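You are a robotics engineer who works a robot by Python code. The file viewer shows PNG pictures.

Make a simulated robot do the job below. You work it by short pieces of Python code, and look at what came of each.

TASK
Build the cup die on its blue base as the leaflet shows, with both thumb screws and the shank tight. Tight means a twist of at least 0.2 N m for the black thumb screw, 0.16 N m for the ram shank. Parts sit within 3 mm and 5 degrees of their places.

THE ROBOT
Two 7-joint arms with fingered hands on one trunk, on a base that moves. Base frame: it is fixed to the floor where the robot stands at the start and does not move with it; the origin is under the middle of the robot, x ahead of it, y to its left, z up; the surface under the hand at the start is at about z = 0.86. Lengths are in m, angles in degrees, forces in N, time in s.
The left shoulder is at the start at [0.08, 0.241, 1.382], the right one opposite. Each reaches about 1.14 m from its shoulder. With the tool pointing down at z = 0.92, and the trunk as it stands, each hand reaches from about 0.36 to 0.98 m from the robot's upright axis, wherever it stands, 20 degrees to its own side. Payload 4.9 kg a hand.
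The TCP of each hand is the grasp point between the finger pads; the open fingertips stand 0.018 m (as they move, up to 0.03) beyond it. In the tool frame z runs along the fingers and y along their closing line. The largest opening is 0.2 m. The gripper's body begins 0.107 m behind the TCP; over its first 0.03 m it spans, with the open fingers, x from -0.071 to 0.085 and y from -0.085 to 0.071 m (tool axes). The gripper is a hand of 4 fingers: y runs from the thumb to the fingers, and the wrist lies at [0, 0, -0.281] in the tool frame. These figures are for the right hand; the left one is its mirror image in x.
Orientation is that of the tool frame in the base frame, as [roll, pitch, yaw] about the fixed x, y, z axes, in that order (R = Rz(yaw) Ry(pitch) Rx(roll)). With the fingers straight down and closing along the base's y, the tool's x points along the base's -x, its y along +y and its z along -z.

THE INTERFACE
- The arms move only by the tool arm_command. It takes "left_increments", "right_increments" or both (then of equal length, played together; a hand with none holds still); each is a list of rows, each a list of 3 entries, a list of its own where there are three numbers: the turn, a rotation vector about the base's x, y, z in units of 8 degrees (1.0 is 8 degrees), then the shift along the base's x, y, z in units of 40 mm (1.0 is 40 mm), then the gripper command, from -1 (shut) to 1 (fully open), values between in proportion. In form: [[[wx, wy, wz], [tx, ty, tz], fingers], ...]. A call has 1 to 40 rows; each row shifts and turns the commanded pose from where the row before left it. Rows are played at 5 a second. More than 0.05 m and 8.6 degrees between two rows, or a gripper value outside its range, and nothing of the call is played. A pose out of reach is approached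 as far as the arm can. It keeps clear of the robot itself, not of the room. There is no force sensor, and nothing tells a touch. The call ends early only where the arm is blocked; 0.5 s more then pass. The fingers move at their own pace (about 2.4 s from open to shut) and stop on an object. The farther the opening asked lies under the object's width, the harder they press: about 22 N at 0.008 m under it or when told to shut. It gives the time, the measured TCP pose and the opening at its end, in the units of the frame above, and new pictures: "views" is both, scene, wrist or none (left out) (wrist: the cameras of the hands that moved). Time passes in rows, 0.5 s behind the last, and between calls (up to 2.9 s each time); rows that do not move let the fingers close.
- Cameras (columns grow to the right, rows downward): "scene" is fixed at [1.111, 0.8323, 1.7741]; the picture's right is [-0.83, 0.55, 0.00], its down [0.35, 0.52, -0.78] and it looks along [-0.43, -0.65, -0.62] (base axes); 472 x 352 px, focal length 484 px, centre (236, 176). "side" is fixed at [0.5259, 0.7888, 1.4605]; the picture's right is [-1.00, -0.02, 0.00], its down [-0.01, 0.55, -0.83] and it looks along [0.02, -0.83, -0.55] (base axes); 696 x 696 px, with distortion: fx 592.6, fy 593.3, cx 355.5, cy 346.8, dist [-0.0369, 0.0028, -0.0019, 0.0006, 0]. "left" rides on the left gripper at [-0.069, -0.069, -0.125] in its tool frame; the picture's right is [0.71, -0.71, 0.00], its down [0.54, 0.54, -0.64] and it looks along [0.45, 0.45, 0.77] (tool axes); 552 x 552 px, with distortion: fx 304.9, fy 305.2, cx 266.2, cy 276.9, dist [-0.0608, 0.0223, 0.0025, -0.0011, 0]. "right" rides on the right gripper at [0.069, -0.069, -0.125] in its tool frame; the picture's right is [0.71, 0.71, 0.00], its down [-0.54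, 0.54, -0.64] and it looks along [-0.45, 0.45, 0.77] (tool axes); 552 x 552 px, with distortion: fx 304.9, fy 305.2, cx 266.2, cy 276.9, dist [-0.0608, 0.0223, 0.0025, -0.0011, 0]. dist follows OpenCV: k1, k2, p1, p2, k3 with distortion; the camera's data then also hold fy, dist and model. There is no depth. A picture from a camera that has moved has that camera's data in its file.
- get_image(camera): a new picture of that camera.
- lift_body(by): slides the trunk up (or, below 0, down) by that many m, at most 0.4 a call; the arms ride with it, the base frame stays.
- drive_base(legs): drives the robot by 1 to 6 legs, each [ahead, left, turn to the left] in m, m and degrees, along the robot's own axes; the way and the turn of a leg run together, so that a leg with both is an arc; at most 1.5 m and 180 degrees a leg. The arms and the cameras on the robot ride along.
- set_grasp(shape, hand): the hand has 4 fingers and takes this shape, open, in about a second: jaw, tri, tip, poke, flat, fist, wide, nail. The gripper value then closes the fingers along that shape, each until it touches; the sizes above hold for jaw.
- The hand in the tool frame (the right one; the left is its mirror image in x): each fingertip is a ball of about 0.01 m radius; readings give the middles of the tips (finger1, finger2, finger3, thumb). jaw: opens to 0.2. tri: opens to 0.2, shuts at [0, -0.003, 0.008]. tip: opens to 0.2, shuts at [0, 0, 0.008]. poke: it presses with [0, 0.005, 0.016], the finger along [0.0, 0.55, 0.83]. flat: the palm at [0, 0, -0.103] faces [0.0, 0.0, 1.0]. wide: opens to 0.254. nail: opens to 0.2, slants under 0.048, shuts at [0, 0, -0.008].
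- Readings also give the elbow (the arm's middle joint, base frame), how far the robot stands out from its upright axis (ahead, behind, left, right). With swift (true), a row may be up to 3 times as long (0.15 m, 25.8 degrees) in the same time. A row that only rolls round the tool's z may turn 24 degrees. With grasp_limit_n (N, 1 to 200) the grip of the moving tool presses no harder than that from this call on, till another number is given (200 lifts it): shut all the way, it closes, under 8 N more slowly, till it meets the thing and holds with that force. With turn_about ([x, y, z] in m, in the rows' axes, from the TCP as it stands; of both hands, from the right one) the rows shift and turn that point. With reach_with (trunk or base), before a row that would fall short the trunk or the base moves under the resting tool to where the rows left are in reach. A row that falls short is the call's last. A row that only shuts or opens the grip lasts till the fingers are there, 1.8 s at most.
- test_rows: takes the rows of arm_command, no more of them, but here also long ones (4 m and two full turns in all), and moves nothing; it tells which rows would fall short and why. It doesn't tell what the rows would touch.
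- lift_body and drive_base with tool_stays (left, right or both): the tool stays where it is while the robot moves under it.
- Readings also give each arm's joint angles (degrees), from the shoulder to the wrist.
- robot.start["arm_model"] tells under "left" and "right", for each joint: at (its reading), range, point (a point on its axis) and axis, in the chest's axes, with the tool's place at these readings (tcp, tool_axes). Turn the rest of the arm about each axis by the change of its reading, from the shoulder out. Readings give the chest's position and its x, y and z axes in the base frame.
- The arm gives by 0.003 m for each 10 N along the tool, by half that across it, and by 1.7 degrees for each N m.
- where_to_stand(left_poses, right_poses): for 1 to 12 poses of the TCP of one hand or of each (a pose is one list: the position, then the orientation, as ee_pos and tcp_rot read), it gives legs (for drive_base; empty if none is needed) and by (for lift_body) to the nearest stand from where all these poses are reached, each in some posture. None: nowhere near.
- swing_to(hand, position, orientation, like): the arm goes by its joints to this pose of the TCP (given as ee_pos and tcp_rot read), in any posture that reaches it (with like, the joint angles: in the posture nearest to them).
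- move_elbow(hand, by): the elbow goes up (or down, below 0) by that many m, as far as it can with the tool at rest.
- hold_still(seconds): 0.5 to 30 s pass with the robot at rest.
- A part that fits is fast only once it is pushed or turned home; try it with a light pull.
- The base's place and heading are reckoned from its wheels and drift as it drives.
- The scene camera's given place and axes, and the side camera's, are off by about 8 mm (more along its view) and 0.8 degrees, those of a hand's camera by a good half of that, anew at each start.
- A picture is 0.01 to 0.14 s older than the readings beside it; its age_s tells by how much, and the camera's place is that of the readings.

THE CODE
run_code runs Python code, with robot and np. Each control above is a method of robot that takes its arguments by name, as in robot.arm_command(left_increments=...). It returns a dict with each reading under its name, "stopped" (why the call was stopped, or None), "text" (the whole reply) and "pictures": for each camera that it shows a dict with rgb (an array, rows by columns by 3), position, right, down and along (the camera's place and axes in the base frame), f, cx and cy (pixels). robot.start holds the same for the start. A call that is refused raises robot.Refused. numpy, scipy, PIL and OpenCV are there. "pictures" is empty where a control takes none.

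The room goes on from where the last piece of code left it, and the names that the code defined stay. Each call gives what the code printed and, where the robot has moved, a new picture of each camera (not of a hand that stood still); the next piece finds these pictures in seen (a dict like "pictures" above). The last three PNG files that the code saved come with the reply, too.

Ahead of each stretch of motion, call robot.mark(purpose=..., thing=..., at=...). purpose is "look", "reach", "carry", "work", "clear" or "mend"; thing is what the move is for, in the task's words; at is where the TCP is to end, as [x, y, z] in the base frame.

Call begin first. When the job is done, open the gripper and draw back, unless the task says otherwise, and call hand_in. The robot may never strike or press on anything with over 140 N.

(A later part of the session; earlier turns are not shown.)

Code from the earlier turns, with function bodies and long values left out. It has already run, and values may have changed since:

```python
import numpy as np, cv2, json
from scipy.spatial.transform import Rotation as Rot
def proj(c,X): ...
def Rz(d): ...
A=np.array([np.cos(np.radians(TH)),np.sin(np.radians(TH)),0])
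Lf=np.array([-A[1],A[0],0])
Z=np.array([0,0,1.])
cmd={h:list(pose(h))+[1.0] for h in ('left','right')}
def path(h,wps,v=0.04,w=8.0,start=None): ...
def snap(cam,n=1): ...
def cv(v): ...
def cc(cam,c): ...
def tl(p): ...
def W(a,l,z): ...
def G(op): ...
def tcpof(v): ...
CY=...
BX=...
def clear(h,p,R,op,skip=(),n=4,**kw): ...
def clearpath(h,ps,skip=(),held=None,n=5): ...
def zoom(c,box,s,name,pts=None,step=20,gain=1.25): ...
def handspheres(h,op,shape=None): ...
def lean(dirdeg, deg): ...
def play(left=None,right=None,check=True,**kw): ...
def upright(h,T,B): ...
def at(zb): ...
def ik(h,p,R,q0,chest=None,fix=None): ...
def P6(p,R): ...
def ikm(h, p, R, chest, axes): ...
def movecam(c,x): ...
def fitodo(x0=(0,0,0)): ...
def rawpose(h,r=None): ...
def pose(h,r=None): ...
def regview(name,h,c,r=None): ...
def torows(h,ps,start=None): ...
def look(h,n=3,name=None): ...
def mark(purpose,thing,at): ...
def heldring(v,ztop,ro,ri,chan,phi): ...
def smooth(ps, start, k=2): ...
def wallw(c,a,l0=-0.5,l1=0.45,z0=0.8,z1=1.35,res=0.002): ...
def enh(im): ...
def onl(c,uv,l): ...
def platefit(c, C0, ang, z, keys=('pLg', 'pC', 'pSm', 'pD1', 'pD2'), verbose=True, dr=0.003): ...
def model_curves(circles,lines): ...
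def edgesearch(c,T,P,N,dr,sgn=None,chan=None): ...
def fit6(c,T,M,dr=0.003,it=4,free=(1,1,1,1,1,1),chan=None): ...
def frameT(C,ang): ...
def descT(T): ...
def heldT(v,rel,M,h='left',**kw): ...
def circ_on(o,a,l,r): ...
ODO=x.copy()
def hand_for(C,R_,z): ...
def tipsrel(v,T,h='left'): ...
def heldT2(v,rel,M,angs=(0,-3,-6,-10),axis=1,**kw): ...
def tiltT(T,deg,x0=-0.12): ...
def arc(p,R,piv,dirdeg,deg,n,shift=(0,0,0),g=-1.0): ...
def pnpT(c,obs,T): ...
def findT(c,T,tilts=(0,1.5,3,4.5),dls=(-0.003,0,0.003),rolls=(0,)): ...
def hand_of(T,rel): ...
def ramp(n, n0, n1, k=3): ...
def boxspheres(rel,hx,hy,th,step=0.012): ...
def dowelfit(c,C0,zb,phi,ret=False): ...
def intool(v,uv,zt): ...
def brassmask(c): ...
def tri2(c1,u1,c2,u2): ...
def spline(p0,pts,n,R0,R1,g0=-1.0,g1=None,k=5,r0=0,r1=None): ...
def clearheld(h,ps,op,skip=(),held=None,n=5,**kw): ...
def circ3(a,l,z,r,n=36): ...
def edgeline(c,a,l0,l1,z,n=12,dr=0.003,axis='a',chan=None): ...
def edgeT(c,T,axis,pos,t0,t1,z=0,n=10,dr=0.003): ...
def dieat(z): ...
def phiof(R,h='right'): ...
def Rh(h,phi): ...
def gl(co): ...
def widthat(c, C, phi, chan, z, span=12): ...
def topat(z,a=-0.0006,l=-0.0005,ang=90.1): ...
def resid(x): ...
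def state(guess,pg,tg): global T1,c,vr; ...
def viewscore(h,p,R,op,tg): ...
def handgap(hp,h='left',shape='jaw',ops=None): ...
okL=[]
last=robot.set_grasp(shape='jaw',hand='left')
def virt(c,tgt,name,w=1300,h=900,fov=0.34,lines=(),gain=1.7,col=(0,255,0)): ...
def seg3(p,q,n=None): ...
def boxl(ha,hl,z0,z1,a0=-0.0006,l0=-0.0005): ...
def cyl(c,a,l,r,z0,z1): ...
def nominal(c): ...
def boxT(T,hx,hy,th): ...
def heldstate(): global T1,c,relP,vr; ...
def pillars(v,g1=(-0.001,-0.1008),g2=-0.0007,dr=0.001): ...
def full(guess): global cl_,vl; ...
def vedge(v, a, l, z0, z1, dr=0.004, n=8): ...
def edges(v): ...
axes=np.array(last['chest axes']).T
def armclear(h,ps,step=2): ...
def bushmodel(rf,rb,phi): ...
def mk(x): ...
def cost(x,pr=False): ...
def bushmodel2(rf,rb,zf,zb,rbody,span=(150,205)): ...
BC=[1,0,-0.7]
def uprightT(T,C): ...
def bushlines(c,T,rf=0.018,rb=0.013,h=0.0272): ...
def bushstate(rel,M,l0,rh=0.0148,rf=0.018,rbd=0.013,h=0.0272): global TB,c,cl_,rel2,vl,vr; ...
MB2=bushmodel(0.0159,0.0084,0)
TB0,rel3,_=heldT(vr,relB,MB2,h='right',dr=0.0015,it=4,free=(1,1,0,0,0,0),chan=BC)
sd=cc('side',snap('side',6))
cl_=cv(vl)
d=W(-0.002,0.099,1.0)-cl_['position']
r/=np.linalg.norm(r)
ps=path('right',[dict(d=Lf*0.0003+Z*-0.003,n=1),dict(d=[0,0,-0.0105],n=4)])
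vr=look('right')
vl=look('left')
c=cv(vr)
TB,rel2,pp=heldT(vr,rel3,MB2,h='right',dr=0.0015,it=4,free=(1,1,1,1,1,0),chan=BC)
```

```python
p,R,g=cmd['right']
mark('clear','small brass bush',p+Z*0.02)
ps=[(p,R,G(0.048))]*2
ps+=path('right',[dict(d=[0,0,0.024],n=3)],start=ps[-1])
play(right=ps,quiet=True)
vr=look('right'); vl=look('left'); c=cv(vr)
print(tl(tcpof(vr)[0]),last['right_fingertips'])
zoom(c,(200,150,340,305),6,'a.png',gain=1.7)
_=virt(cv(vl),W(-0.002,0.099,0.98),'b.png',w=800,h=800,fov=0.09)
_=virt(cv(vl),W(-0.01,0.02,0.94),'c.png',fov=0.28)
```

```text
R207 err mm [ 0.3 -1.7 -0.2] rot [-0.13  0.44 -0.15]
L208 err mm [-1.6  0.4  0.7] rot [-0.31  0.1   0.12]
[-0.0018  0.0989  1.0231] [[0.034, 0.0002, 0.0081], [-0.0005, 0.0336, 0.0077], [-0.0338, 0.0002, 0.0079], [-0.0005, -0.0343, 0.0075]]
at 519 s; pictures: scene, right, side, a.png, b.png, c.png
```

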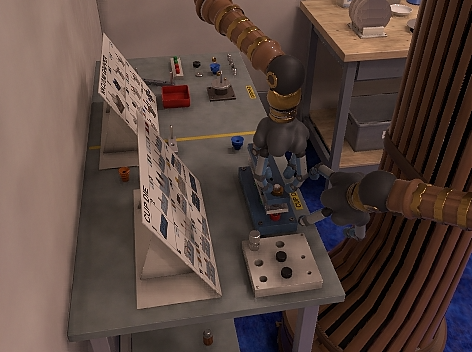

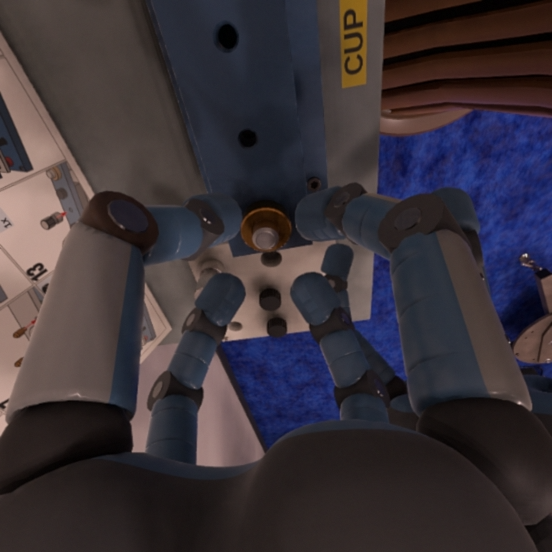

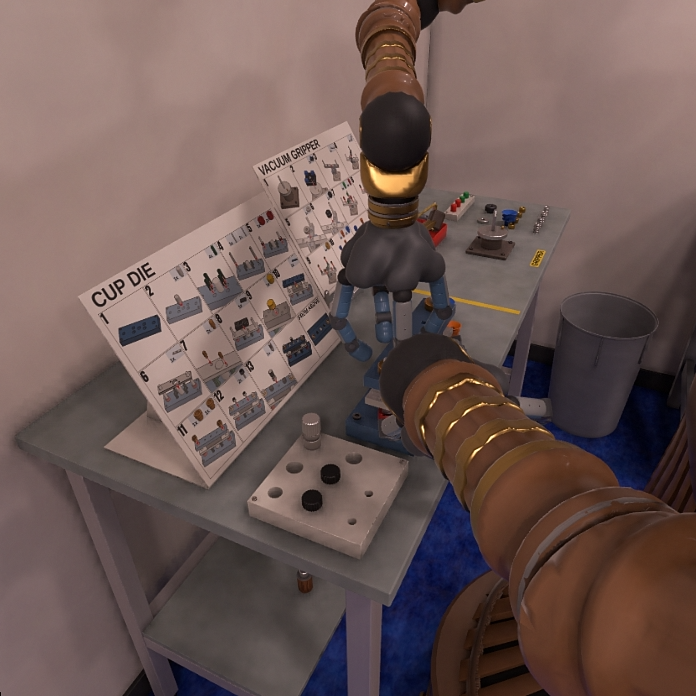

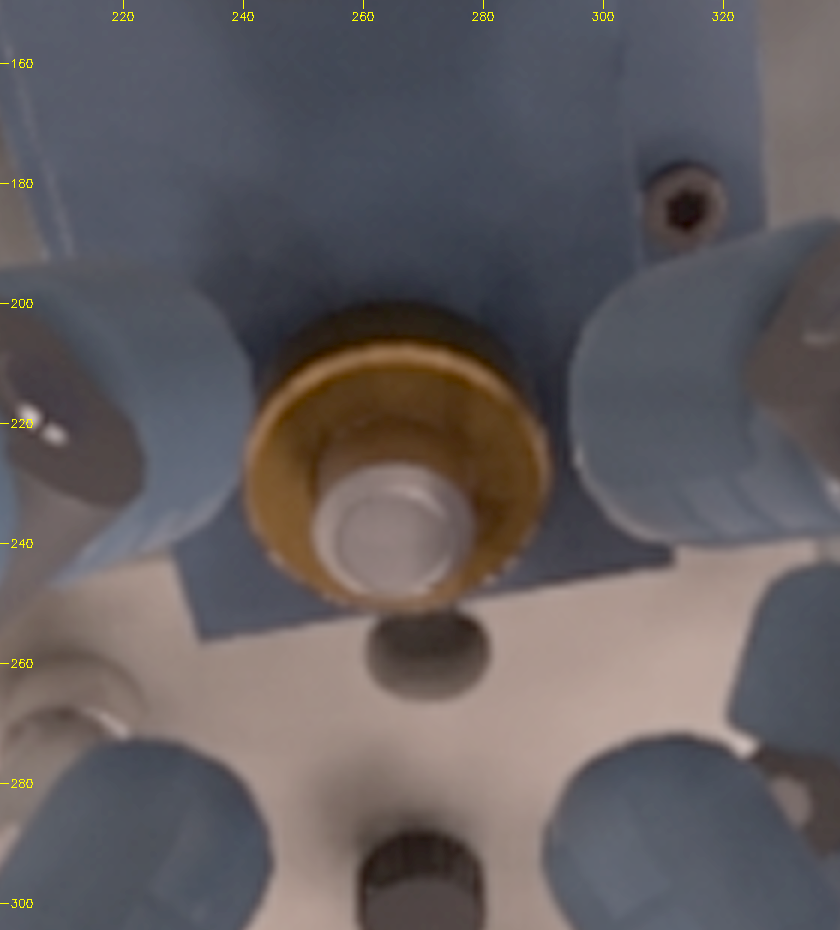

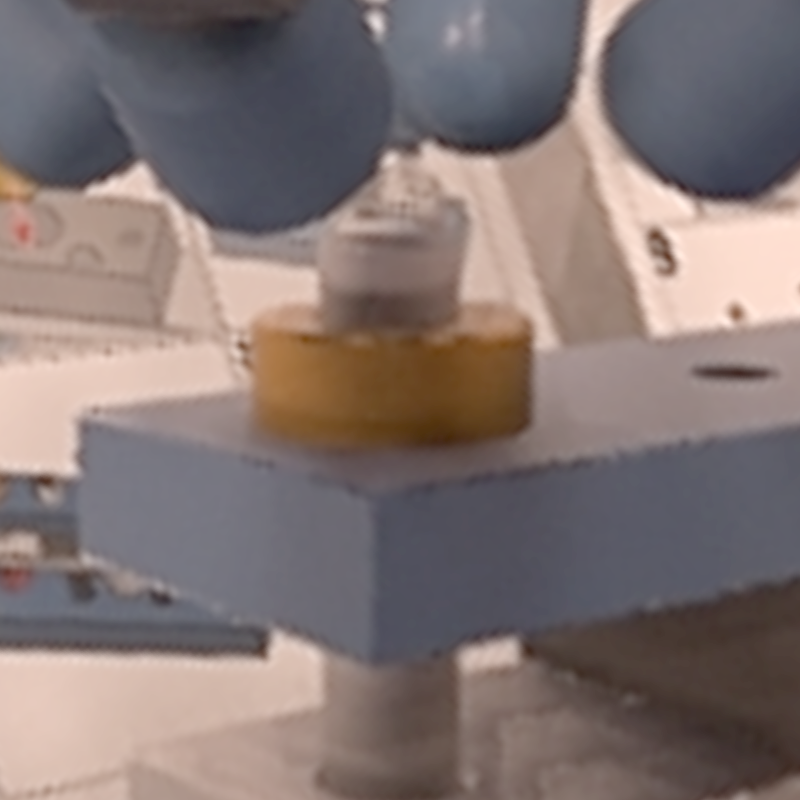

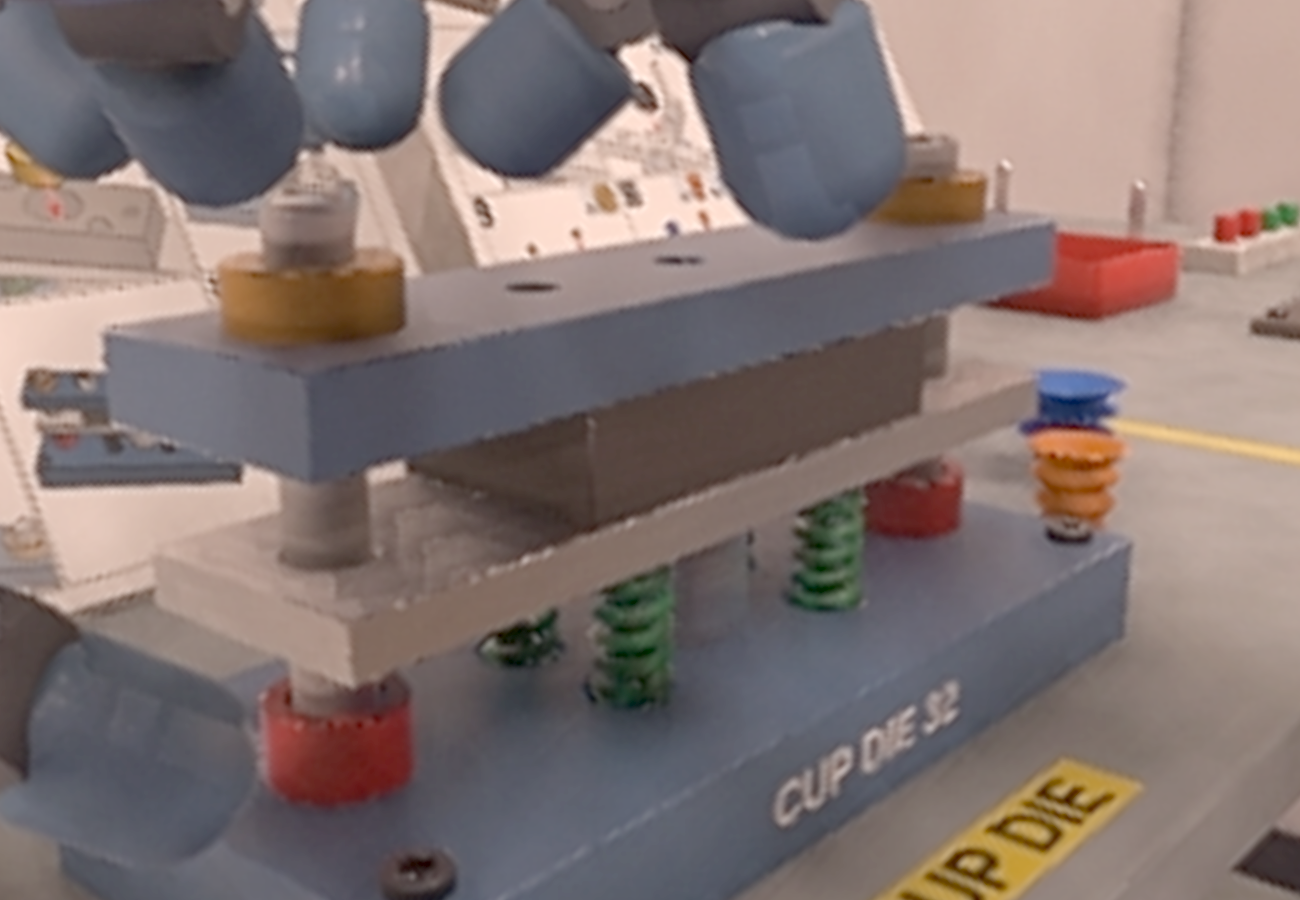

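```python
print('CY',CY); print('BX',BX)
print('left cam',tl(cv(vl)['position']))
print([ (np.round(tl(p),3).tolist(), round(phiof(R,'left'))) for p,R,g in okL[3][1]])
```

```text
CY {'shank': (0.074, 0.1932, 0.012, 0.8605, 0.9354), 'k1': (0.0193, 0.2943, 0.0125, 0.8605, 0.905), 'k2': (0.0196, 0.2444, 0.0125, 0.8605, 0.905), 'punch': (np.float64(-0.0009768215989204943), np.float64(-0.0011336883924197953), 0.016, np.float64(0.8613370168417211), 0.938), 'or1': (np.float64(0.390759915774294), np.float64(-0.16570668301759733), 0.017, np.float64(0.8613370168417211), 0.9), 'or2': (-0.012, -0.18, 0.017, 0.8605, 0.903), 'bl1': (0.03, -0.262, 0.023, 0.8605, 0.903), 'pin1': (np.float64(0.23789613958243383), np.float64(-0.16400813292352276), 0.0045, 0.86, np.float64(0.9268088869960306)), 'pin2': (0.24, -0.335, 0.005, 0.8605, 0.93), 'sp_fl': (-0.0172, 0.0358, 0.0088, np.float64(0.8613370168417211), 0.924), 'sp_bl': (0.016, 0.0357, 0.0088, np.float64(0.8613370168417211), 0.924), 'sp_fr': (np.float64(-0.01728304092421434), np.float64(-0.03719997582684113), 0.0088, np.float64(0.8613370168417211), 0.923), 'gr': (0.032, -0.631, 0.036, 0.8613, 0.906), 'grpin': (0.032, -0.631, 0.005, 0.8613, 0.96), 'sp_br': (np.float64(0.015798328724231092), np.float64(-0.037153104925182735), 0.0088, np.float64(0.8613370168417211), 0.923), 'pR': (0.0, -0.1005, 0.01, 0.8613, 0.998), 'pL': (-0.0015, 0.0995, 0.008, 0.8613, 0.998), 'cR': (np.float64(-0.0005082911054823768), np.float64(-0.10133936756857163), 0.016, 0.8613, 0.9065), 'washer': (0.096, -0.802, 0.017, 0.8613, 0.867), 'rplug': (0.182, -0.805, 0.008, 0.8613, 0.905), 'pin3': (0.21, -0.72, 0.005, 0.8613, 0.935), 'spr1': (-0.049, -0.79, 0.008, 0.8613, 0.905), 'cL': (-0.0008, 0.099, 0.014, 0.8613, 0.9065), 'spr2': (-0.045, -0.832, 0.008, 0.8613, 0.905),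 'B1s': (0.0, -0.1005, 0.018, 0.9785, 0.989)}
BX {'tray': (0.0195, 0.244, 0.08, 0.078, 0, 0.8605, 0.89), 'base': (-0.0006, -0.001, 0.054, 0.13, 0, 0.8613, 0.8915), 'table': (0.2, -0.32, 0.31, 0.67, 0, 0.83, 0.8605), 'wall': (0.719, -0.3, 0.2, 2, 0, 0, 2.5), 'strut2': (0.37, -0.31, 0.095, 0.005, 0, np.float64(0.8613370168417211), 1.06), 'bin_n': (np.float64(0.20813039307379344), np.float64(-0.5649943878310313), np.float64(0.04713039307379342), 0.002, 0, np.float64(0.8613370168417211), np.float64(0.8927014903503989)), 'bin_f': (np.float64(0.20813039307379344), np.float64(-0.6599518161729162), np.float64(0.04713039307379342), 0.002, 0, np.float64(0.8613370168417211), np.float64(0.8927014903503989)), 'bin_a': (0.161, np.float64(-0.6124731020019738), 0.002, np.float64(0.04747871417094246), 0, np.float64(0.8613370168417211), np.float64(0.8927014903503989)), 'bin_b': (np.float64(0.25526078614758685), np.float64(-0.6124731020019738), 0.002, np.float64(0.04747871417094246), 0, np.float64(0.8613370168417211), np.float64(0.8927014903503989)), 'grbase': (0.031, -0.631, 0.051, 0.049, 0, 0.8613, 0.87), 'rack': (0.181, -0.865, 0.021, 0.088, 0, 0.8613, 0.882), 'stand1': (0.27, 0.105, 0.0985, 0.208, 0, 0.8605, 0.866), 'sA0': (np.float64(0.30403025), -0.0255, np.float64(0.05403025), 0.003, 0, np.float64(0.86), np.float64(0.885)), 'sA1': (np.float64(0.30024275), -0.0255, np.float64(0.05024275), 0.003, 0, np.float64(0.885), np.float64(0.91)), 'sA2': (np.float64(0.29645525), -0.0255, np.float64(0.046455250000000003), 0.003, 0, np.float64(0.91), np.float64(0.935)), 'sA3': (np.float64(0.29266775), -0.0255, np.float64(0.042667750000000004), 0.003, 0, np.float64(0.935), np.float64(0.9600000000000001)), 'sA4': (np.float64(0.28888024999999995), -0.0255, np.float64(0.03888024999999998), 0.003, 0, np.float64(0.9600000000000001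), np.float64(0.9850000000000001)), 'sA5': (np.float64(0.28509275), -0.0255, np.float64(0.03509274999999998), 0.003, 0, np.float64(0.9850000000000001), np.float64(1.01)), 'sA6': (np.float64(0.28130524999999995), -0.0255, np.float64(0.03130524999999995), 0.003, 0, np.float64(1.0100000000000002), np.float64(1.0350000000000001)), 'sA7': (np.float64(0.27751775), -0.0255, np.float64(0.02751774999999998), 0.003, 0, np.float64(1.0350000000000001), np.float64(1.06)), 'sA8': (np.float64(0.27373024999999995), -0.0255, np.float64(0.02373024999999998), 0.003, 0, np.float64(1.06), np.float64(1.085)), 'sB0': (np.float64(0.30403025), 0.2255, np.float64(0.05403025), 0.003, 0, np.float64(0.86), np.float64(0.885)), 'sB1': (np.float64(0.30024275), 0.2255, np.float64(0.05024275), 0.003, 0, np.float64(0.885), np.float64(0.91)), 'sB2': (np.float64(0.29645525), 0.2255, np.float64(0.046455250000000003), 0.003, 0, np.float64(0.91), np.float64(0.935)), 'sB3': (np.float64(0.29266775), 0.2255, np.float64(0.042667750000000004), 0.003, 0, np.float64(0.935), np.float64(0.9600000000000001)), 'sB4': (np.float64(0.28888024999999995), 0.2255, np.float64(0.03888024999999998), 0.003, 0, np.float64(0.9600000000000001), np.float64(0.9850000000000001)), 'sB5': (np.float64(0.28509275), 0.2255, np.float64(0.03509274999999998), 0.003, 0, np.float64(0.9850000000000001), np.float64(1.01)), 'sB6': (np.float64(0.28130524999999995), 0.2255, np.float64(0.03130524999999995), 0.003, 0, np.float64(1.0100000000000002), np.float64(1.0350000000000001)), 'sB7': (np.float64(0.27751775), 0.2255, np.float64(0.02751774999999998), 0.003, 0, np.float64(1.0350000000000001), np.float64(1.06)), 'sB8': (np.float64(0.27373024999999995), 0.2255, np.float64(0.02373024999999998), 0.003, 0, np.float64(1.06), np.float64(1.085)), 'strip': (-0.0005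, -0.001, 0.029, 0.12, 0, 0.923, 0.9335), 'pinbar': (0.238, -0.25, 0.014, 0.1, 0, 0.86, 0.879), 'die': (-0.0006, -0.0003, 0.028, 0.059, 0, 0.9345, 0.9587), 'topp': (-0.0006, -0.0005, 0.0285, 0.125, 0.8, 0.9587, 0.9788)}
left cam [-0.2208  0.2637  1.0291]
[([0.027, 0.29, 1.0], 108), ([0.022, 0.289, 1.0], 104), ([0.013, 0.288, 1.001], 98), ([0.002, 0.286, 1.001], 92), ([-0.009, 0.285, 1.001], 86), ([-0.02, 0.282, 1.001], 80), ([-0.03, 0.279, 1.0], 74), ([-0.041, 0.275, 0.998], 67), ([-0.05, 0.27, 0.996], 60), ([-0.059, 0.263, 0.994], 53), ([-0.068, 0.257, 0.991], 46), ([-0.075, 0.249, 0.987], 38), ([-0.082, 0.241, 0.984], 31), ([-0.089, 0.233, 0.981], 24), ([-0.095, 0.224, 0.978], 19), ([-0.1, 0.214, 0.975], 13), ([-0.106, 0.205, 0.972], 9), ([-0.111, 0.195, 0.97], 5), ([-0.115, 0.185, 0.968], 1), ([-0.12, 0.175, 0.967], -3), ([-0.124, 0.164, 0.965], -8), ([-0.127, 0.157, 0.965], -12), ([-0.129, 0.152, 0.964], -15), ([-0.13, 0.149, 0.964], -16)]
at 519 s; pictures: none, as the robot has not moved
```

```python
sd=cc('side',snap('side',8))
zoom(sd,(170,330,320,480),7,'a.png',gain=1.5)
c=cv(vr); zoom(c,(0,130,130,400),4,'b.png',gain=1.5)
```

```text
at 519 s; pictures: a.png, b.png
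```

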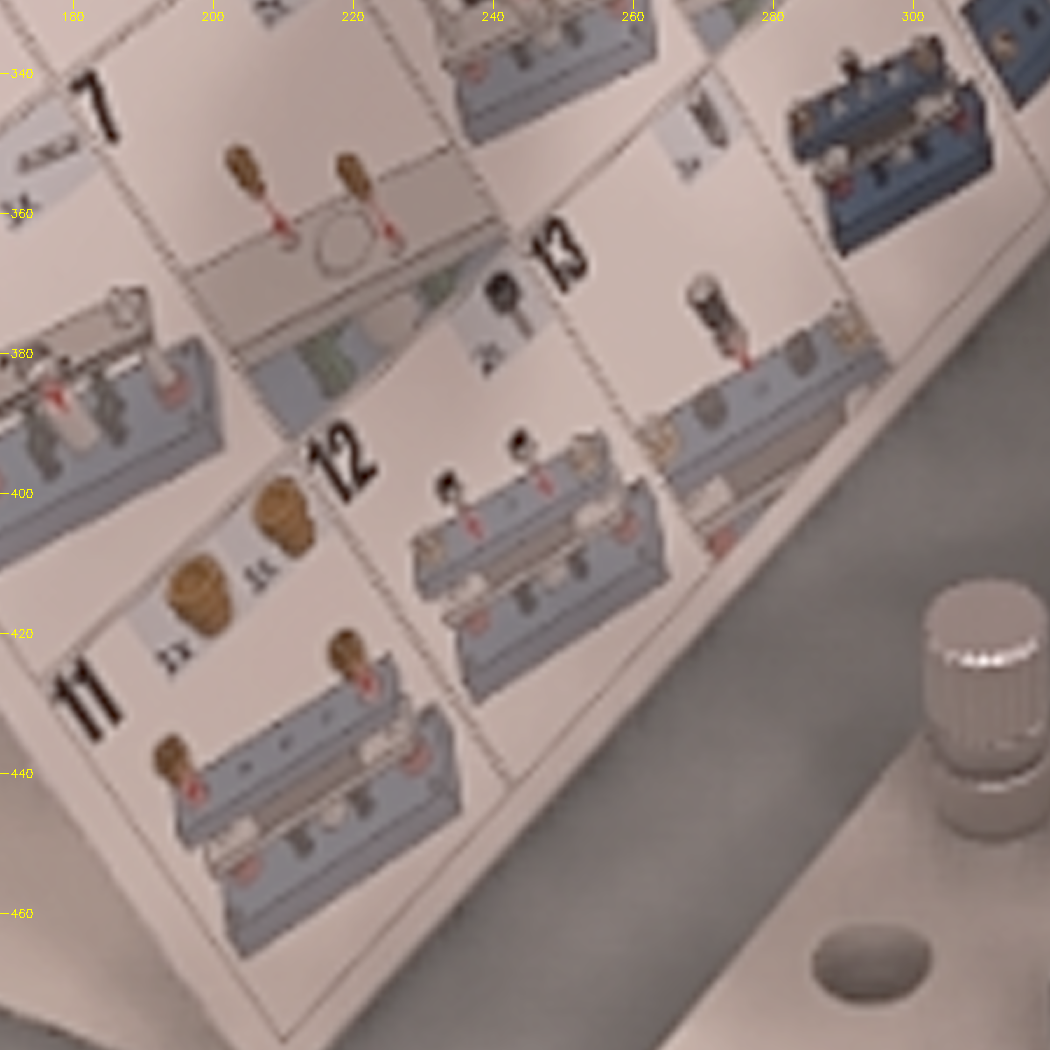

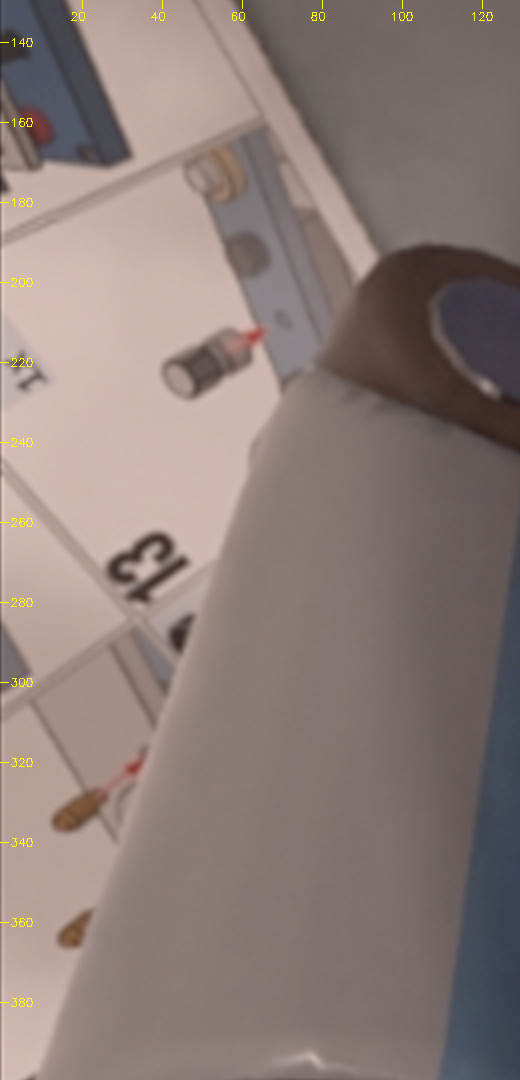

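```python
CY['B2s']=(-0.002,0.0995,0.016,0.9785,0.989)
chest=np.array(last['chest position']); 
chest=Rz(ODO[2])@chest+[ODO[0],ODO[1],0]; print(chest, tl(chest))
print(ODO, axes)
```

```text
[0.0926 0.1931 1.5366] [-0.3911  0.0039  1.5366]
[-0.001  -0.0013  0.0861] [[ 0.9294  0.3691  0.0023]
 [-0.3691  0.9294 -0.0005]
 [-0.0023 -0.0004  1.    ]]
at 519 s; pictures: none, as the robot has not moved
```

```python
axes=np.array(last['chest axes']).T
def occl(cam,tg,S):
    # least gap between the ray cam->tg and spheres S (world)
    d=tg-cam; L=np.linalg.norm(d); d/=L; q=S[:,:3]-cam; t=np.clip(q@d,0,L); g=np.linalg.norm(q-t[:,None]*d,axis=1)-S[:,3]
    g=g[np.linalg.norm(q,axis=1)>0.03]; return g.min()
camT={'right':np.array([0.069,-0.069,-0.125]),'left':np.array([-0.069,-0.069,-0.125])}
alT={'right':np.array([-0.45,0.45,0.77]),'left':np.array([0.45,0.45,0.77])}
Ssw=[]
for l0 in (-0.047,0):
  for ph in range(0,360,15):
    for op,z in ((0.025,0.998),(0.045,1.005),(0.03,1.04)):
        S=handspheres('left',op); Ssw.append(np.c_[S[:,:3]@Rh('left',ph).T+W(0,l0,z),S[:,3]])
Ssw=np.vstack(Ssw); from scipy.spatial import cKDTree; KT=cKDTree(Ssw[:,:3])
TG=[W(0,l,z) for l in (-0.047,0,0.046) for z in (0.98,1.0)]
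rng=np.random.default_rng(1); cand=[]
for it in range(6000):
    a=rng.uniform(-0.17,-0.02); l=rng.uniform(-0.27,-0.10); z=rng.uniform(0.94,1.02); ld=rng.uniform(-150,-60); le=rng.uniform(25,60); ph=rng.uniform(0,90); op=rng.choice([0.1,0.14,0.18])
    R=lean(ld,le)@Rh('right',ph); p=W(a,l,z); cam=p+R@camT['right']; 
    d=TG[0]-cam; el=np.degrees(np.arcsin(-d[2]/np.linalg.norm(d)))
    if el>13 or el<3: continue
    if min((R@alT['right'])@(t-cam)/np.linalg.norm(t-cam) for t in TG)<np.cos(np.radians(36)): continue
    S=handspheres('right',op); Sw=np.c_[S[:,:3]@R.T+p,S[:,3]]
    if min(occl(cam,t,Sw) for t in TG)<0.008: continue
    dd,ii=KT.query(Sw[:,:3],k=12); gap=(dd-Ssw[ii,3]-Sw[:,3:4]).min()
    if gap<0.018: continue
    cl=clear('right',p,R,op)
    if cl[0][0]<15: continue
    az=np.degrees(np.arctan2(d@Lf,d@A))
    if az>62: continue
    q,e,m=ikm('right',p,R,chest,axes)
    if e>1 or m<3: continue
    cand.append((np.linalg.norm(d),a,l,z,ld,le,ph,op,el,az,gap,m,q))
cand.sort(key=lambda x:x[0])
for x in cand[:20]: print(np.round(x[:-1],3),np.round(x[-1]))
print(len(cand))
```

```text
[  0.298  -0.112  -0.15    0.966 -79.75   44.483  46.988   0.1     6.584  55.77    0.029   4.712] [  99.   67. -142.  128.   81.  -47.  -63.]
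[  0.307  -0.088  -0.171   0.987 -95.886  37.982  50.229   0.1    10.383  58.719   0.023   3.599] [ 103.   70. -143.  136.   63.  -43.  -56.]
[  0.313  -0.14   -0.155   0.975 -69.188  50.093  47.903   0.14    7.53   55.312   0.03    5.269] [  96.   68. -142.  125.   95.  -51.  -70.]
[  0.327  -0.11   -0.177   1.013 -81.915  56.368  45.895   0.14    9.245  58.905   0.019   4.57 ] [ 102.   72. -141.  126.  108.  -46.  -86.]
[  0.328  -0.111  -0.19    0.971 -77.529  40.553  55.088   0.1     7.609  61.968   0.049   6.434] [  99.   71. -141.  129.   82.  -48.  -71.]
[  0.329  -0.11   -0.197   0.962 -86.722  29.997  45.543   0.14   10.051  57.367   0.044   3.195] [  99.   72. -144.  136.   59.  -48.  -44.]
[  0.335  -0.099  -0.193   1.003 -81.395  52.185  34.549   0.1    11.343  59.479   0.023   5.662] [ 101.   73. -139.  125.  104.  -47.  -71.]
[  0.345  -0.131  -0.189   0.984 -77.465  57.645  25.041   0.18    8.818  54.415   0.024   3.94 ] [ 101.   71. -143.  121.  112.  -49.  -70.]
[  0.345  -0.144  -0.191   0.995 -74.786  36.453  60.061   0.18   12.505  58.335   0.05    4.456] [  99.   75. -143.  137.   74.  -49.  -66.]
[  0.347  -0.152  -0.187   0.969 -67.684  58.202  40.934   0.14    4.759  56.523   0.054   4.198] [  98.   69. -143.  118.  111.  -55.  -80.]
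[  0.347  -0.112  -0.217   0.951 -77.822  37.844  43.15    0.18    6.374  60.708   0.048   5.548] [ 100.   72. -141.  127.   81.  -48.  -61.]
[  0.348  -0.131  -0.19    1.012 -78.097  48.234  43.954   0.14   12.683  56.941   0.03    5.256] [ 102.   75. -141.  131.   96.  -47.  -71.]
[  0.35   -0.157  -0.197   0.989 -61.627  49.008  61.128   0.18    8.334  60.926   0.064   6.395] [  95.   73. -141.  126.   99.  -56.  -83.]
[  0.354  -0.165  -0.197   0.979 -64.273  45.85   61.714   0.18    7.317  59.217   0.074   4.404] [  97.   73. -143.  128.   92.  -53.  -82.]
[  0.355  -0.121  -0.211   0.987 -81.761  39.809  51.009   0.18    9.894  60.291   0.047   4.543] [ 102.   75. -142.  132.   82.  -46.  -69.]
[  0.355  -0.119  -0.22    0.984 -86.37   26.832  60.946   0.14   12.832  61.949   0.065   3.836] [  98.   77. -143.  139.   58.  -49.  -56.]
[  0.357  -0.156  -0.193   0.983 -69.824  54.729  27.582   0.18   10.417  53.361   0.044   3.708] [  99.   72. -143.  123.  106.  -52.  -64.]
[  0.368  -0.134  -0.215   1.012 -74.332  44.453  50.805   0.18   12.789  60.595   0.046   6.849] [ 100.   78. -140.  131.   95.  -48.  -75.]
[  0.371  -0.126  -0.228   0.987 -73.     44.668  42.568   0.14   10.363  61.23    0.055   7.078] [  99.   76. -140.  127.   97.  -50.  -70.]
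[  0.371  -0.15   -0.218   0.967 -69.027  51.184  46.242   0.14    5.158  59.421   0.074   4.406] [  99.   73. -143.  121.  104.  -53.  -81.]
27
at 519 s; pictures: none, as the robot has not moved
```

```python
from scipy.spatial.transform import Slerp
pRo=W(-0.114,-0.157,0.972); RRo=lean(-79,44)@Rh('right',47)
p,R,g=cmd['right']; N=22
psR=spline(p,[W(-0.008,0.06,1.045),W(-0.04,-0.05,1.048),W(-0.09,-0.135,1.01),pRo],N,R,RRo,g0=g,g1=G(0.1),k=4,r0=5,r1=N)
print('R',clearpath('right',psR,(),None)); print(robot.test_rows(right_increments=torows('right',psR))['text'])
base_=okL[3][1][::-1]
P_=np.array([x[0] for x in base_]); Rs_=Rot.from_matrix(np.array([x[1] for x in base_]))
P_[0]=cmd['left'][0]
s_=np.r_[0,np.cumsum(np.linalg.norm(np.diff(P_,axis=0),axis=1)+0.0)]
send=s_[20]; sl=Slerp(s_,Rs_)
pk=W(0.0193,0.2943,0.936); Rk=Rh('left',90)
t=ramp(N,0,N,4); off=pk-P_[20]; dR=Rot.from_matrix(Rk@base_[20][1].T).as_rotvec()
psL=[]
for x in t:
    s=x*send; p=np.array([np.interp(s,s_,P_[:,j]) for j in range(3)]); w=np.clip((x-0.45)/0.55,0,1); w=w*w*(1.5-0.5*w)
    psL.append((p+off*w,Rot.from_rotvec(dR*w).as_matrix()@sl(s).as_matrix(),G(0.14)+(G(0.046)-G(0.14))*min(1,x*1.4)))
print('L',clearpath('left',psL,(),None)); print(robot.test_rows(left_increments=torows('left',psL),right_increments=torows('right',psR))['text'])
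m=9
for (pl,Rl,gl),(pr_,Rr,gr) in zip(psL,psR):
    S1=handspheres('left',(gl+1)*0.1); S2=handspheres('right',(gr+1)*0.1); P1=S1[:,:3]@Rl.T+pl; P2=S2[:,:3]@Rr.T+pr_
    m=min(m,(np.linalg.norm(P1[:,None]-P2[None],axis=2)-S1[:,3][:,None]-S2[:,3][None]).min())
print('hand gap',m)
for l0 in (-0.047,0,0.0455):
    for ph in (90,135): print(l0,ph,np.round(ikm('left',W(0,l0,1.0),Rh('left',ph),chest,axes)[0]))
print(np.round(ikm('left',pk,Rk,chest,axes)[0]))
```

```text
R [(9.1, 'topp'), (14.8, 'pR'), (14.9, 'B1s'), (20.1, 'pL'), (21.9, 'B2s')]
every row is in reach
right fingertips at the last pose, as now bent (base frame): [[0.249, -0.051, 0.969], [0.291, -0.041, 0.988], [0.312, -0.074, 0.962], [0.27, -0.084, 0.942]]
L [(19.9, 'k1'), (21.5, 'k2'), (27.0, 'tray'), (32.4, 'topp'), (44.5, 'shank')]
every row is in reach
left fingertips at the last pose, as now bent (base frame): [[0.614, 0.214, 0.928], [0.661, 0.316, 0.928], [0.56, 0.363, 0.928], [0.512, 0.261, 0.928]]
right fingertips at the last pose, as now bent (base frame): [[0.249, -0.051, 0.969], [0.291, -0.041, 0.988], [0.312, -0.074, 0.962], [0.27, -0.084, 0.942]]
hand gap 0.005094205315878177
-0.047 90 [  19.   66. -111.  119.   59.  -85.  148.]
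-0.047 135 [  19.   65. -111.  119.   58.  -85.  193.]
0 90 [  26.   67. -114.  123.   58.  -84.  146.]
0 135 [  26.   66. -114.  123.   57.  -85.  191.]
0.0455 90 [  33.   67. -117.  126.   56.  -84.  143.]
0.0455 135 [  33.   66. -116.  126.   56.  -85.  187.]
[  74.   65. -126.  124.   48.  -79.  105.]
at 519 s; pictures: scene, side
```

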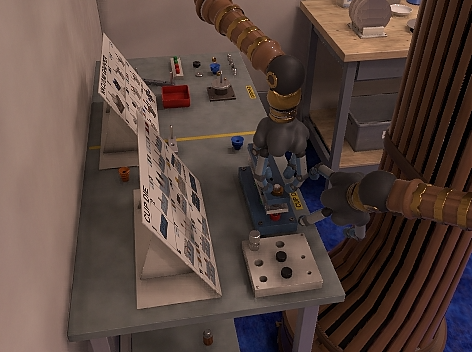

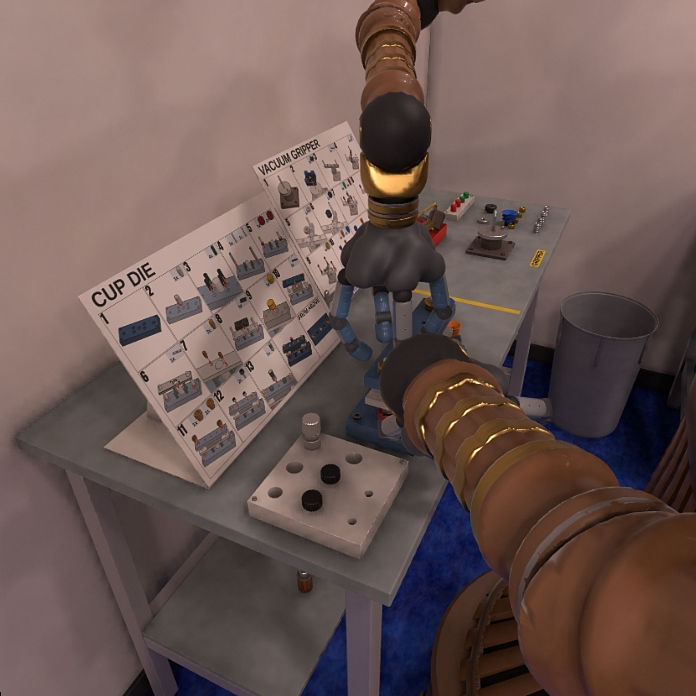

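```python
def pairgap(psL,psR):
    out=[]
    for (pl,Rl,gl),(pr_,Rr,gr) in zip(psL,psR):
        S1=handspheres('left',max((gl+1)*0.1,0.02)); S2=handspheres('right',max((gr+1)*0.1,0.02)); P1=S1[:,:3]@Rl.T+pl; P2=S2[:,:3]@Rr.T+pr_
        out.append(round((np.linalg.norm(P1[:,None]-P2[None],axis=2)-S1[:,3][:,None]-S2[:,3][None]).min()*1000))
    return out
print(pairgap([tuple(cmd['left'])]+psL,[tuple(cmd['right'])]+psR))
print([ (np.round(tl(p),3).tolist(),clear('right',p,R,(g+1)*0.1)[0]) for p,R,g in psR])
```

```text
[29, 24, 15, 5, 14, 44, 78, 112, 128, 141, 157, 175, 195, 218, 243, 267, 273, 281, 289, 295, 300, 303, 305]
[([-0.002, 0.098, 1.025], (20.3, 'pL')), ([-0.003, 0.092, 1.029], (20.2, 'pL')), ([-0.004, 0.082, 1.034], (22.3, 'pL')), ([-0.006, 0.07, 1.041], (27.8, 'pL')), ([-0.009, 0.054, 1.047], (37.5, 'pL')), ([-0.013, 0.037, 1.051], (49.1, 'pL')), ([-0.017, 0.02, 1.054], (54.9, 'topp')), ([-0.021, 0.002, 1.054], (53.8, 'topp')), ([-0.027, -0.015, 1.053], (50.4, 'pR')), ([-0.033, -0.031, 1.051], (36.5, 'pR')), ([-0.039, -0.048, 1.048], (26.7, 'pR')), ([-0.046, -0.064, 1.045], (23.0, 'pR')), ([-0.054, -0.079, 1.041], (27.6, 'B1s')), ([-0.062, -0.094, 1.036], (26.0, 'pR')), ([-0.07, -0.109, 1.03], (18.1, 'pR')), ([-0.079, -0.122, 1.022], (15.5, 'pR')), ([-0.088, -0.133, 1.012], (15.6, 'topp')), ([-0.097, -0.143, 1.0], (9.7, 'topp')), ([-0.104, -0.149, 0.989], (11.9, 'topp')), ([-0.109, -0.153, 0.981], (17.8, 'topp')), ([-0.112, -0.156, 0.975], (22.2, 'topp')), ([-0.114, -0.157, 0.972], (24.3, 'topp'))]
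at 519 s; pictures: none, as the robot has not moved
```

```python
psR2=[tuple(cmd['right'])]*3+psR; psL2=psL+[psL[-1]]*3
gp=pairgap(psL2,psR2); print(gp); assert min(gp)>=18
mark('reach','black thumb screw',W(0.0193,0.2943,0.91))
play(left=psL2,right=psR2)
vl=look('left'); vr=look('right'); c=cv(vl)
print(tl(tcpof(vl)[0]))
zoom(c,(190,130,350,320),5,'a.png',gain=1.7)
_=virt(cv(vr),W(0,0,0.96),'b.png',fov=0.26)
```

```text
[25, 17, 6, -5, 3, 29, 61, 91, 97, 108, 124, 143, 166, 192, 215, 222, 231, 243, 257, 271, 284, 293, 299, 303, 305]
Traceback (most recent call last):
  File "code268", line 2, in <module>
    gp=pairgap(psL2,psR2); print(gp); assert min(gp)>=18
                                             ^^^^^^^^^^^
AssertionError
at 519 s; pictures: none, as the robot has not moved
```

```python
for dly in (2,3,4):
    psL2=[tuple(cmd['left'])]*dly+psL; psR2=psR+[psR[-1]]*dly
    gp=pairgap(psL2,psR2); print(dly,gp)
    if min(gp)>=18: break
assert min(gp)>=18
mark('reach','black thumb screw',W(0.0193,0.2943,0.91))
play(left=psL2,right=psR2)
vl=look('left'); vr=look('right'); c=cv(vl)
print(tl(tcpof(vl)[0]))
zoom(c,(190,130,350,320),5,'a.png',gain=1.7)
_=virt(cv(vr),W(0,0,0.96),'b.png',fov=0.26)
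```

```text
2 [28, 26, 20, 14, 22, 45, 78, 112, 143, 157, 172, 189, 208, 229, 251, 273, 294, 303, 306, 307, 306, 306, 305, 305]
3 [28, 26, 24, 19, 20, 35, 62, 95, 127, 156, 171, 188, 206, 225, 245, 266, 286, 305, 315, 314, 311, 309, 306, 305, 305]
t 525.2 stopped None
left pos [0.5857 0.288  0.9346] err mm [-0.8  0.8 -1.4] rot err [ 0.  -0.1 -0.2] open 0.0466 q [76.0, 63.6, -125.8, 125.1, 47.3, -80.0, 103.5]
right pos [ 0.2779 -0.069   0.9698] err mm [-0.1 -0.8 -2.2] rot err [-0.1  0.2  0.1] open 0.0984 q [86.7, 76.8, -146.8, 129.6, 84.9, -31.5, -59.5]
L209 err mm [-1.3 -0.6 -0.9] rot [ 0.05 -0.09 -0.29]
R210 err mm [-0.2 -0.8 -2.8] rot [-0.08  0.2   0.08]
[0.018  0.2937 0.9351]
at 525 s; pictures: scene, right, left, side, a.png, b.png
```

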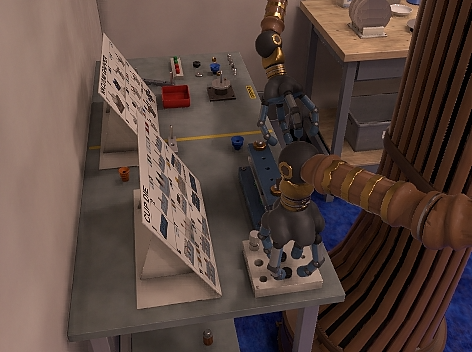

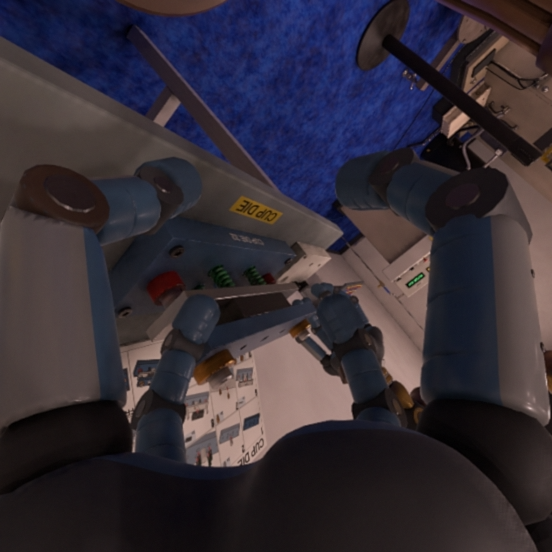

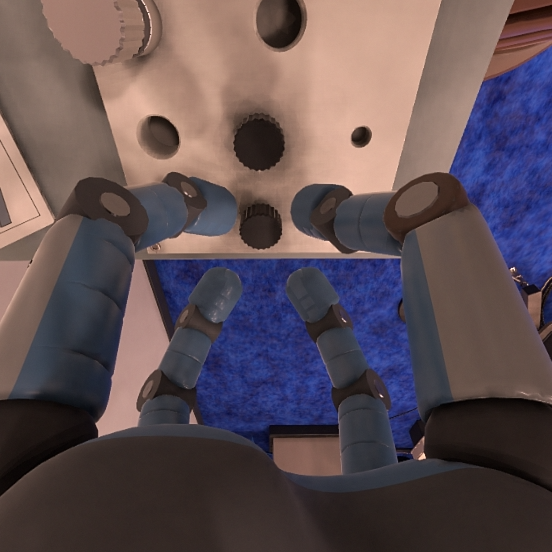

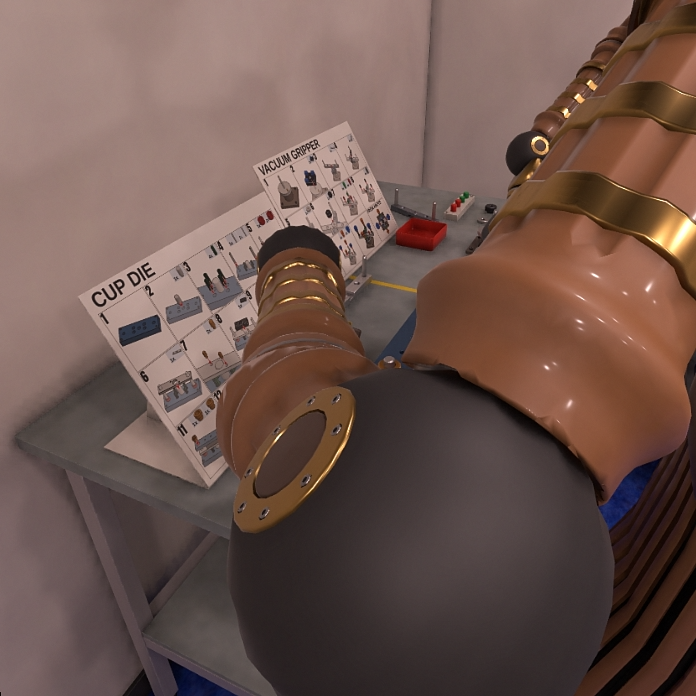

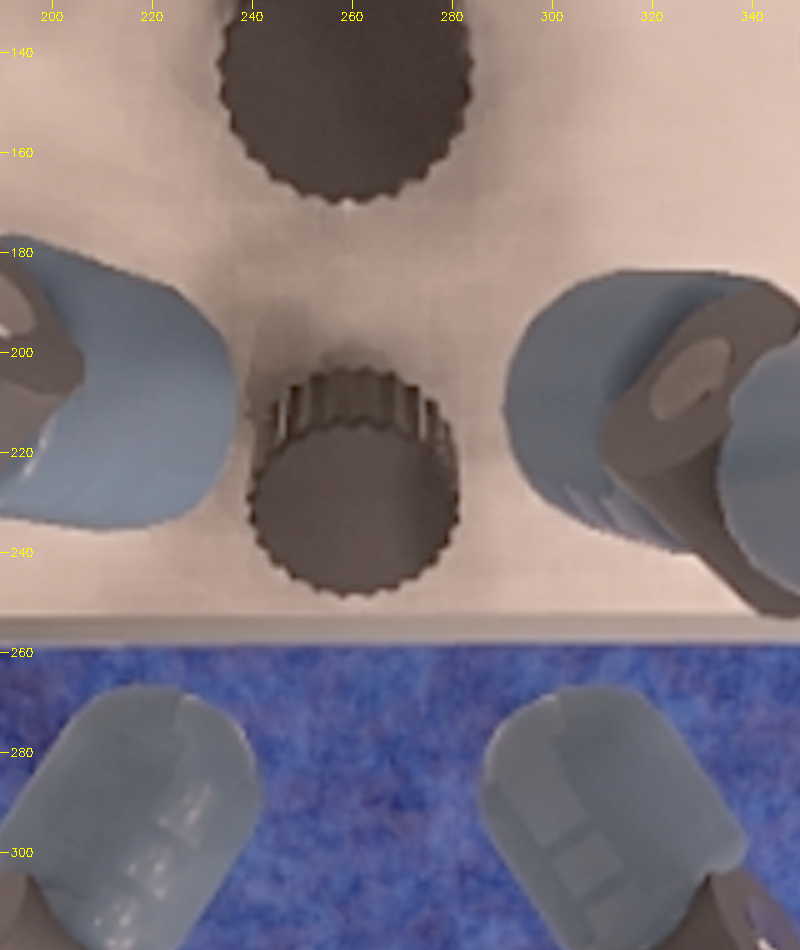

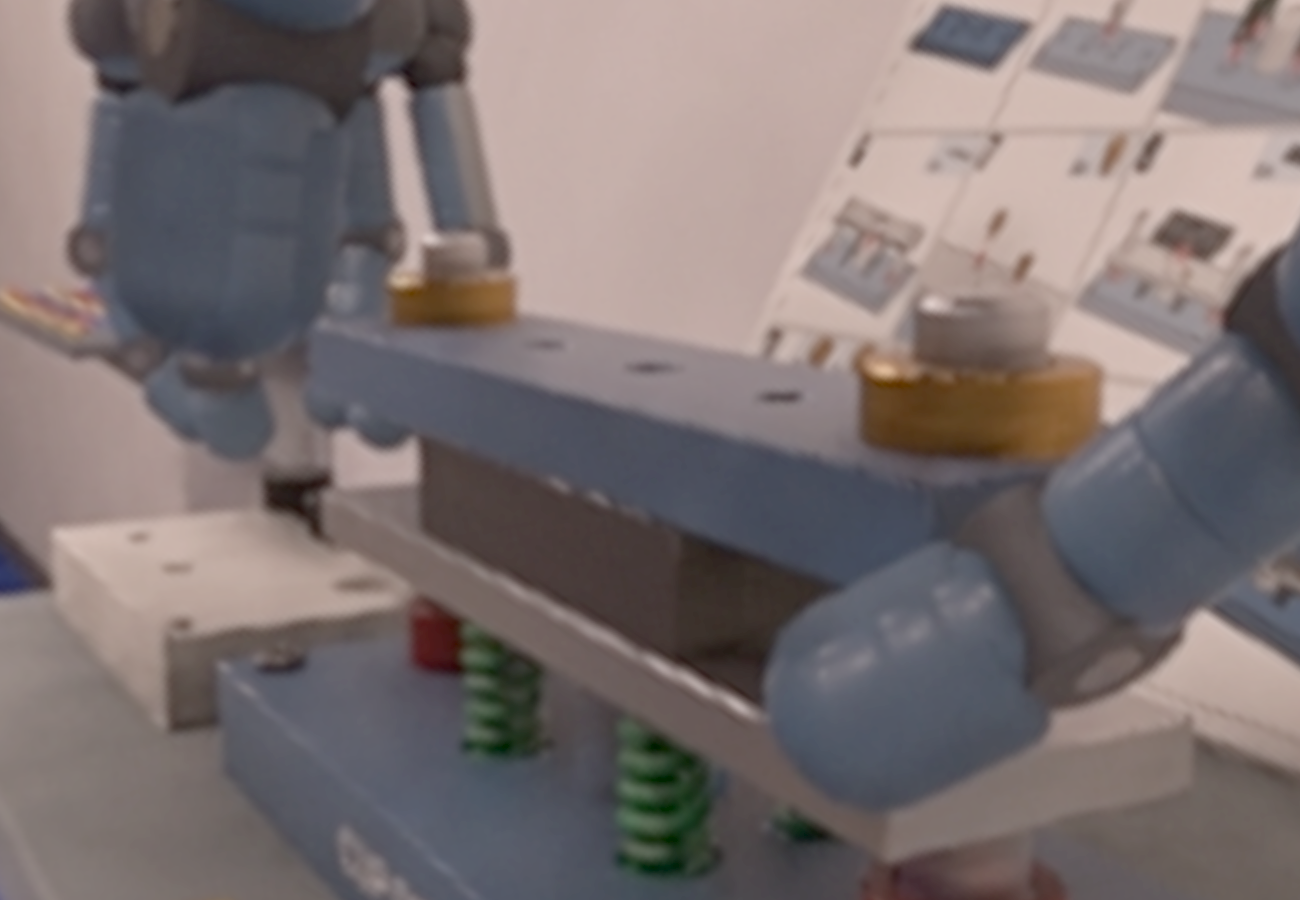

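```python
c=cv(vl)
for nm,C in (('k1',W(0.0193,0.2943,0.9058)),('k2',W(0.0196,0.2444,0.9058))):
    print(nm,proj(c,C))
L=[circ3(0.0193,0.2943,0.9058,0.0125),circ3(0.0193,0.2943,0.8958,0.0125),circ3(0.0196,0.2444,0.9058,0.0125)]
_=virt(c,W(0.019,0.275,0.9),'a.png',w=1000,h=1100,fov=0.08,lines=L)
_=virt(cv(vr),W(0.019,0.27,0.9),'b.png',w=1000,h=700,fov=0.12,lines=L)
```

```text
k1 [261.3615 231.8922]
k2 [259.1995 146.0056]
at 525 s; pictures: a.png, b.png
```

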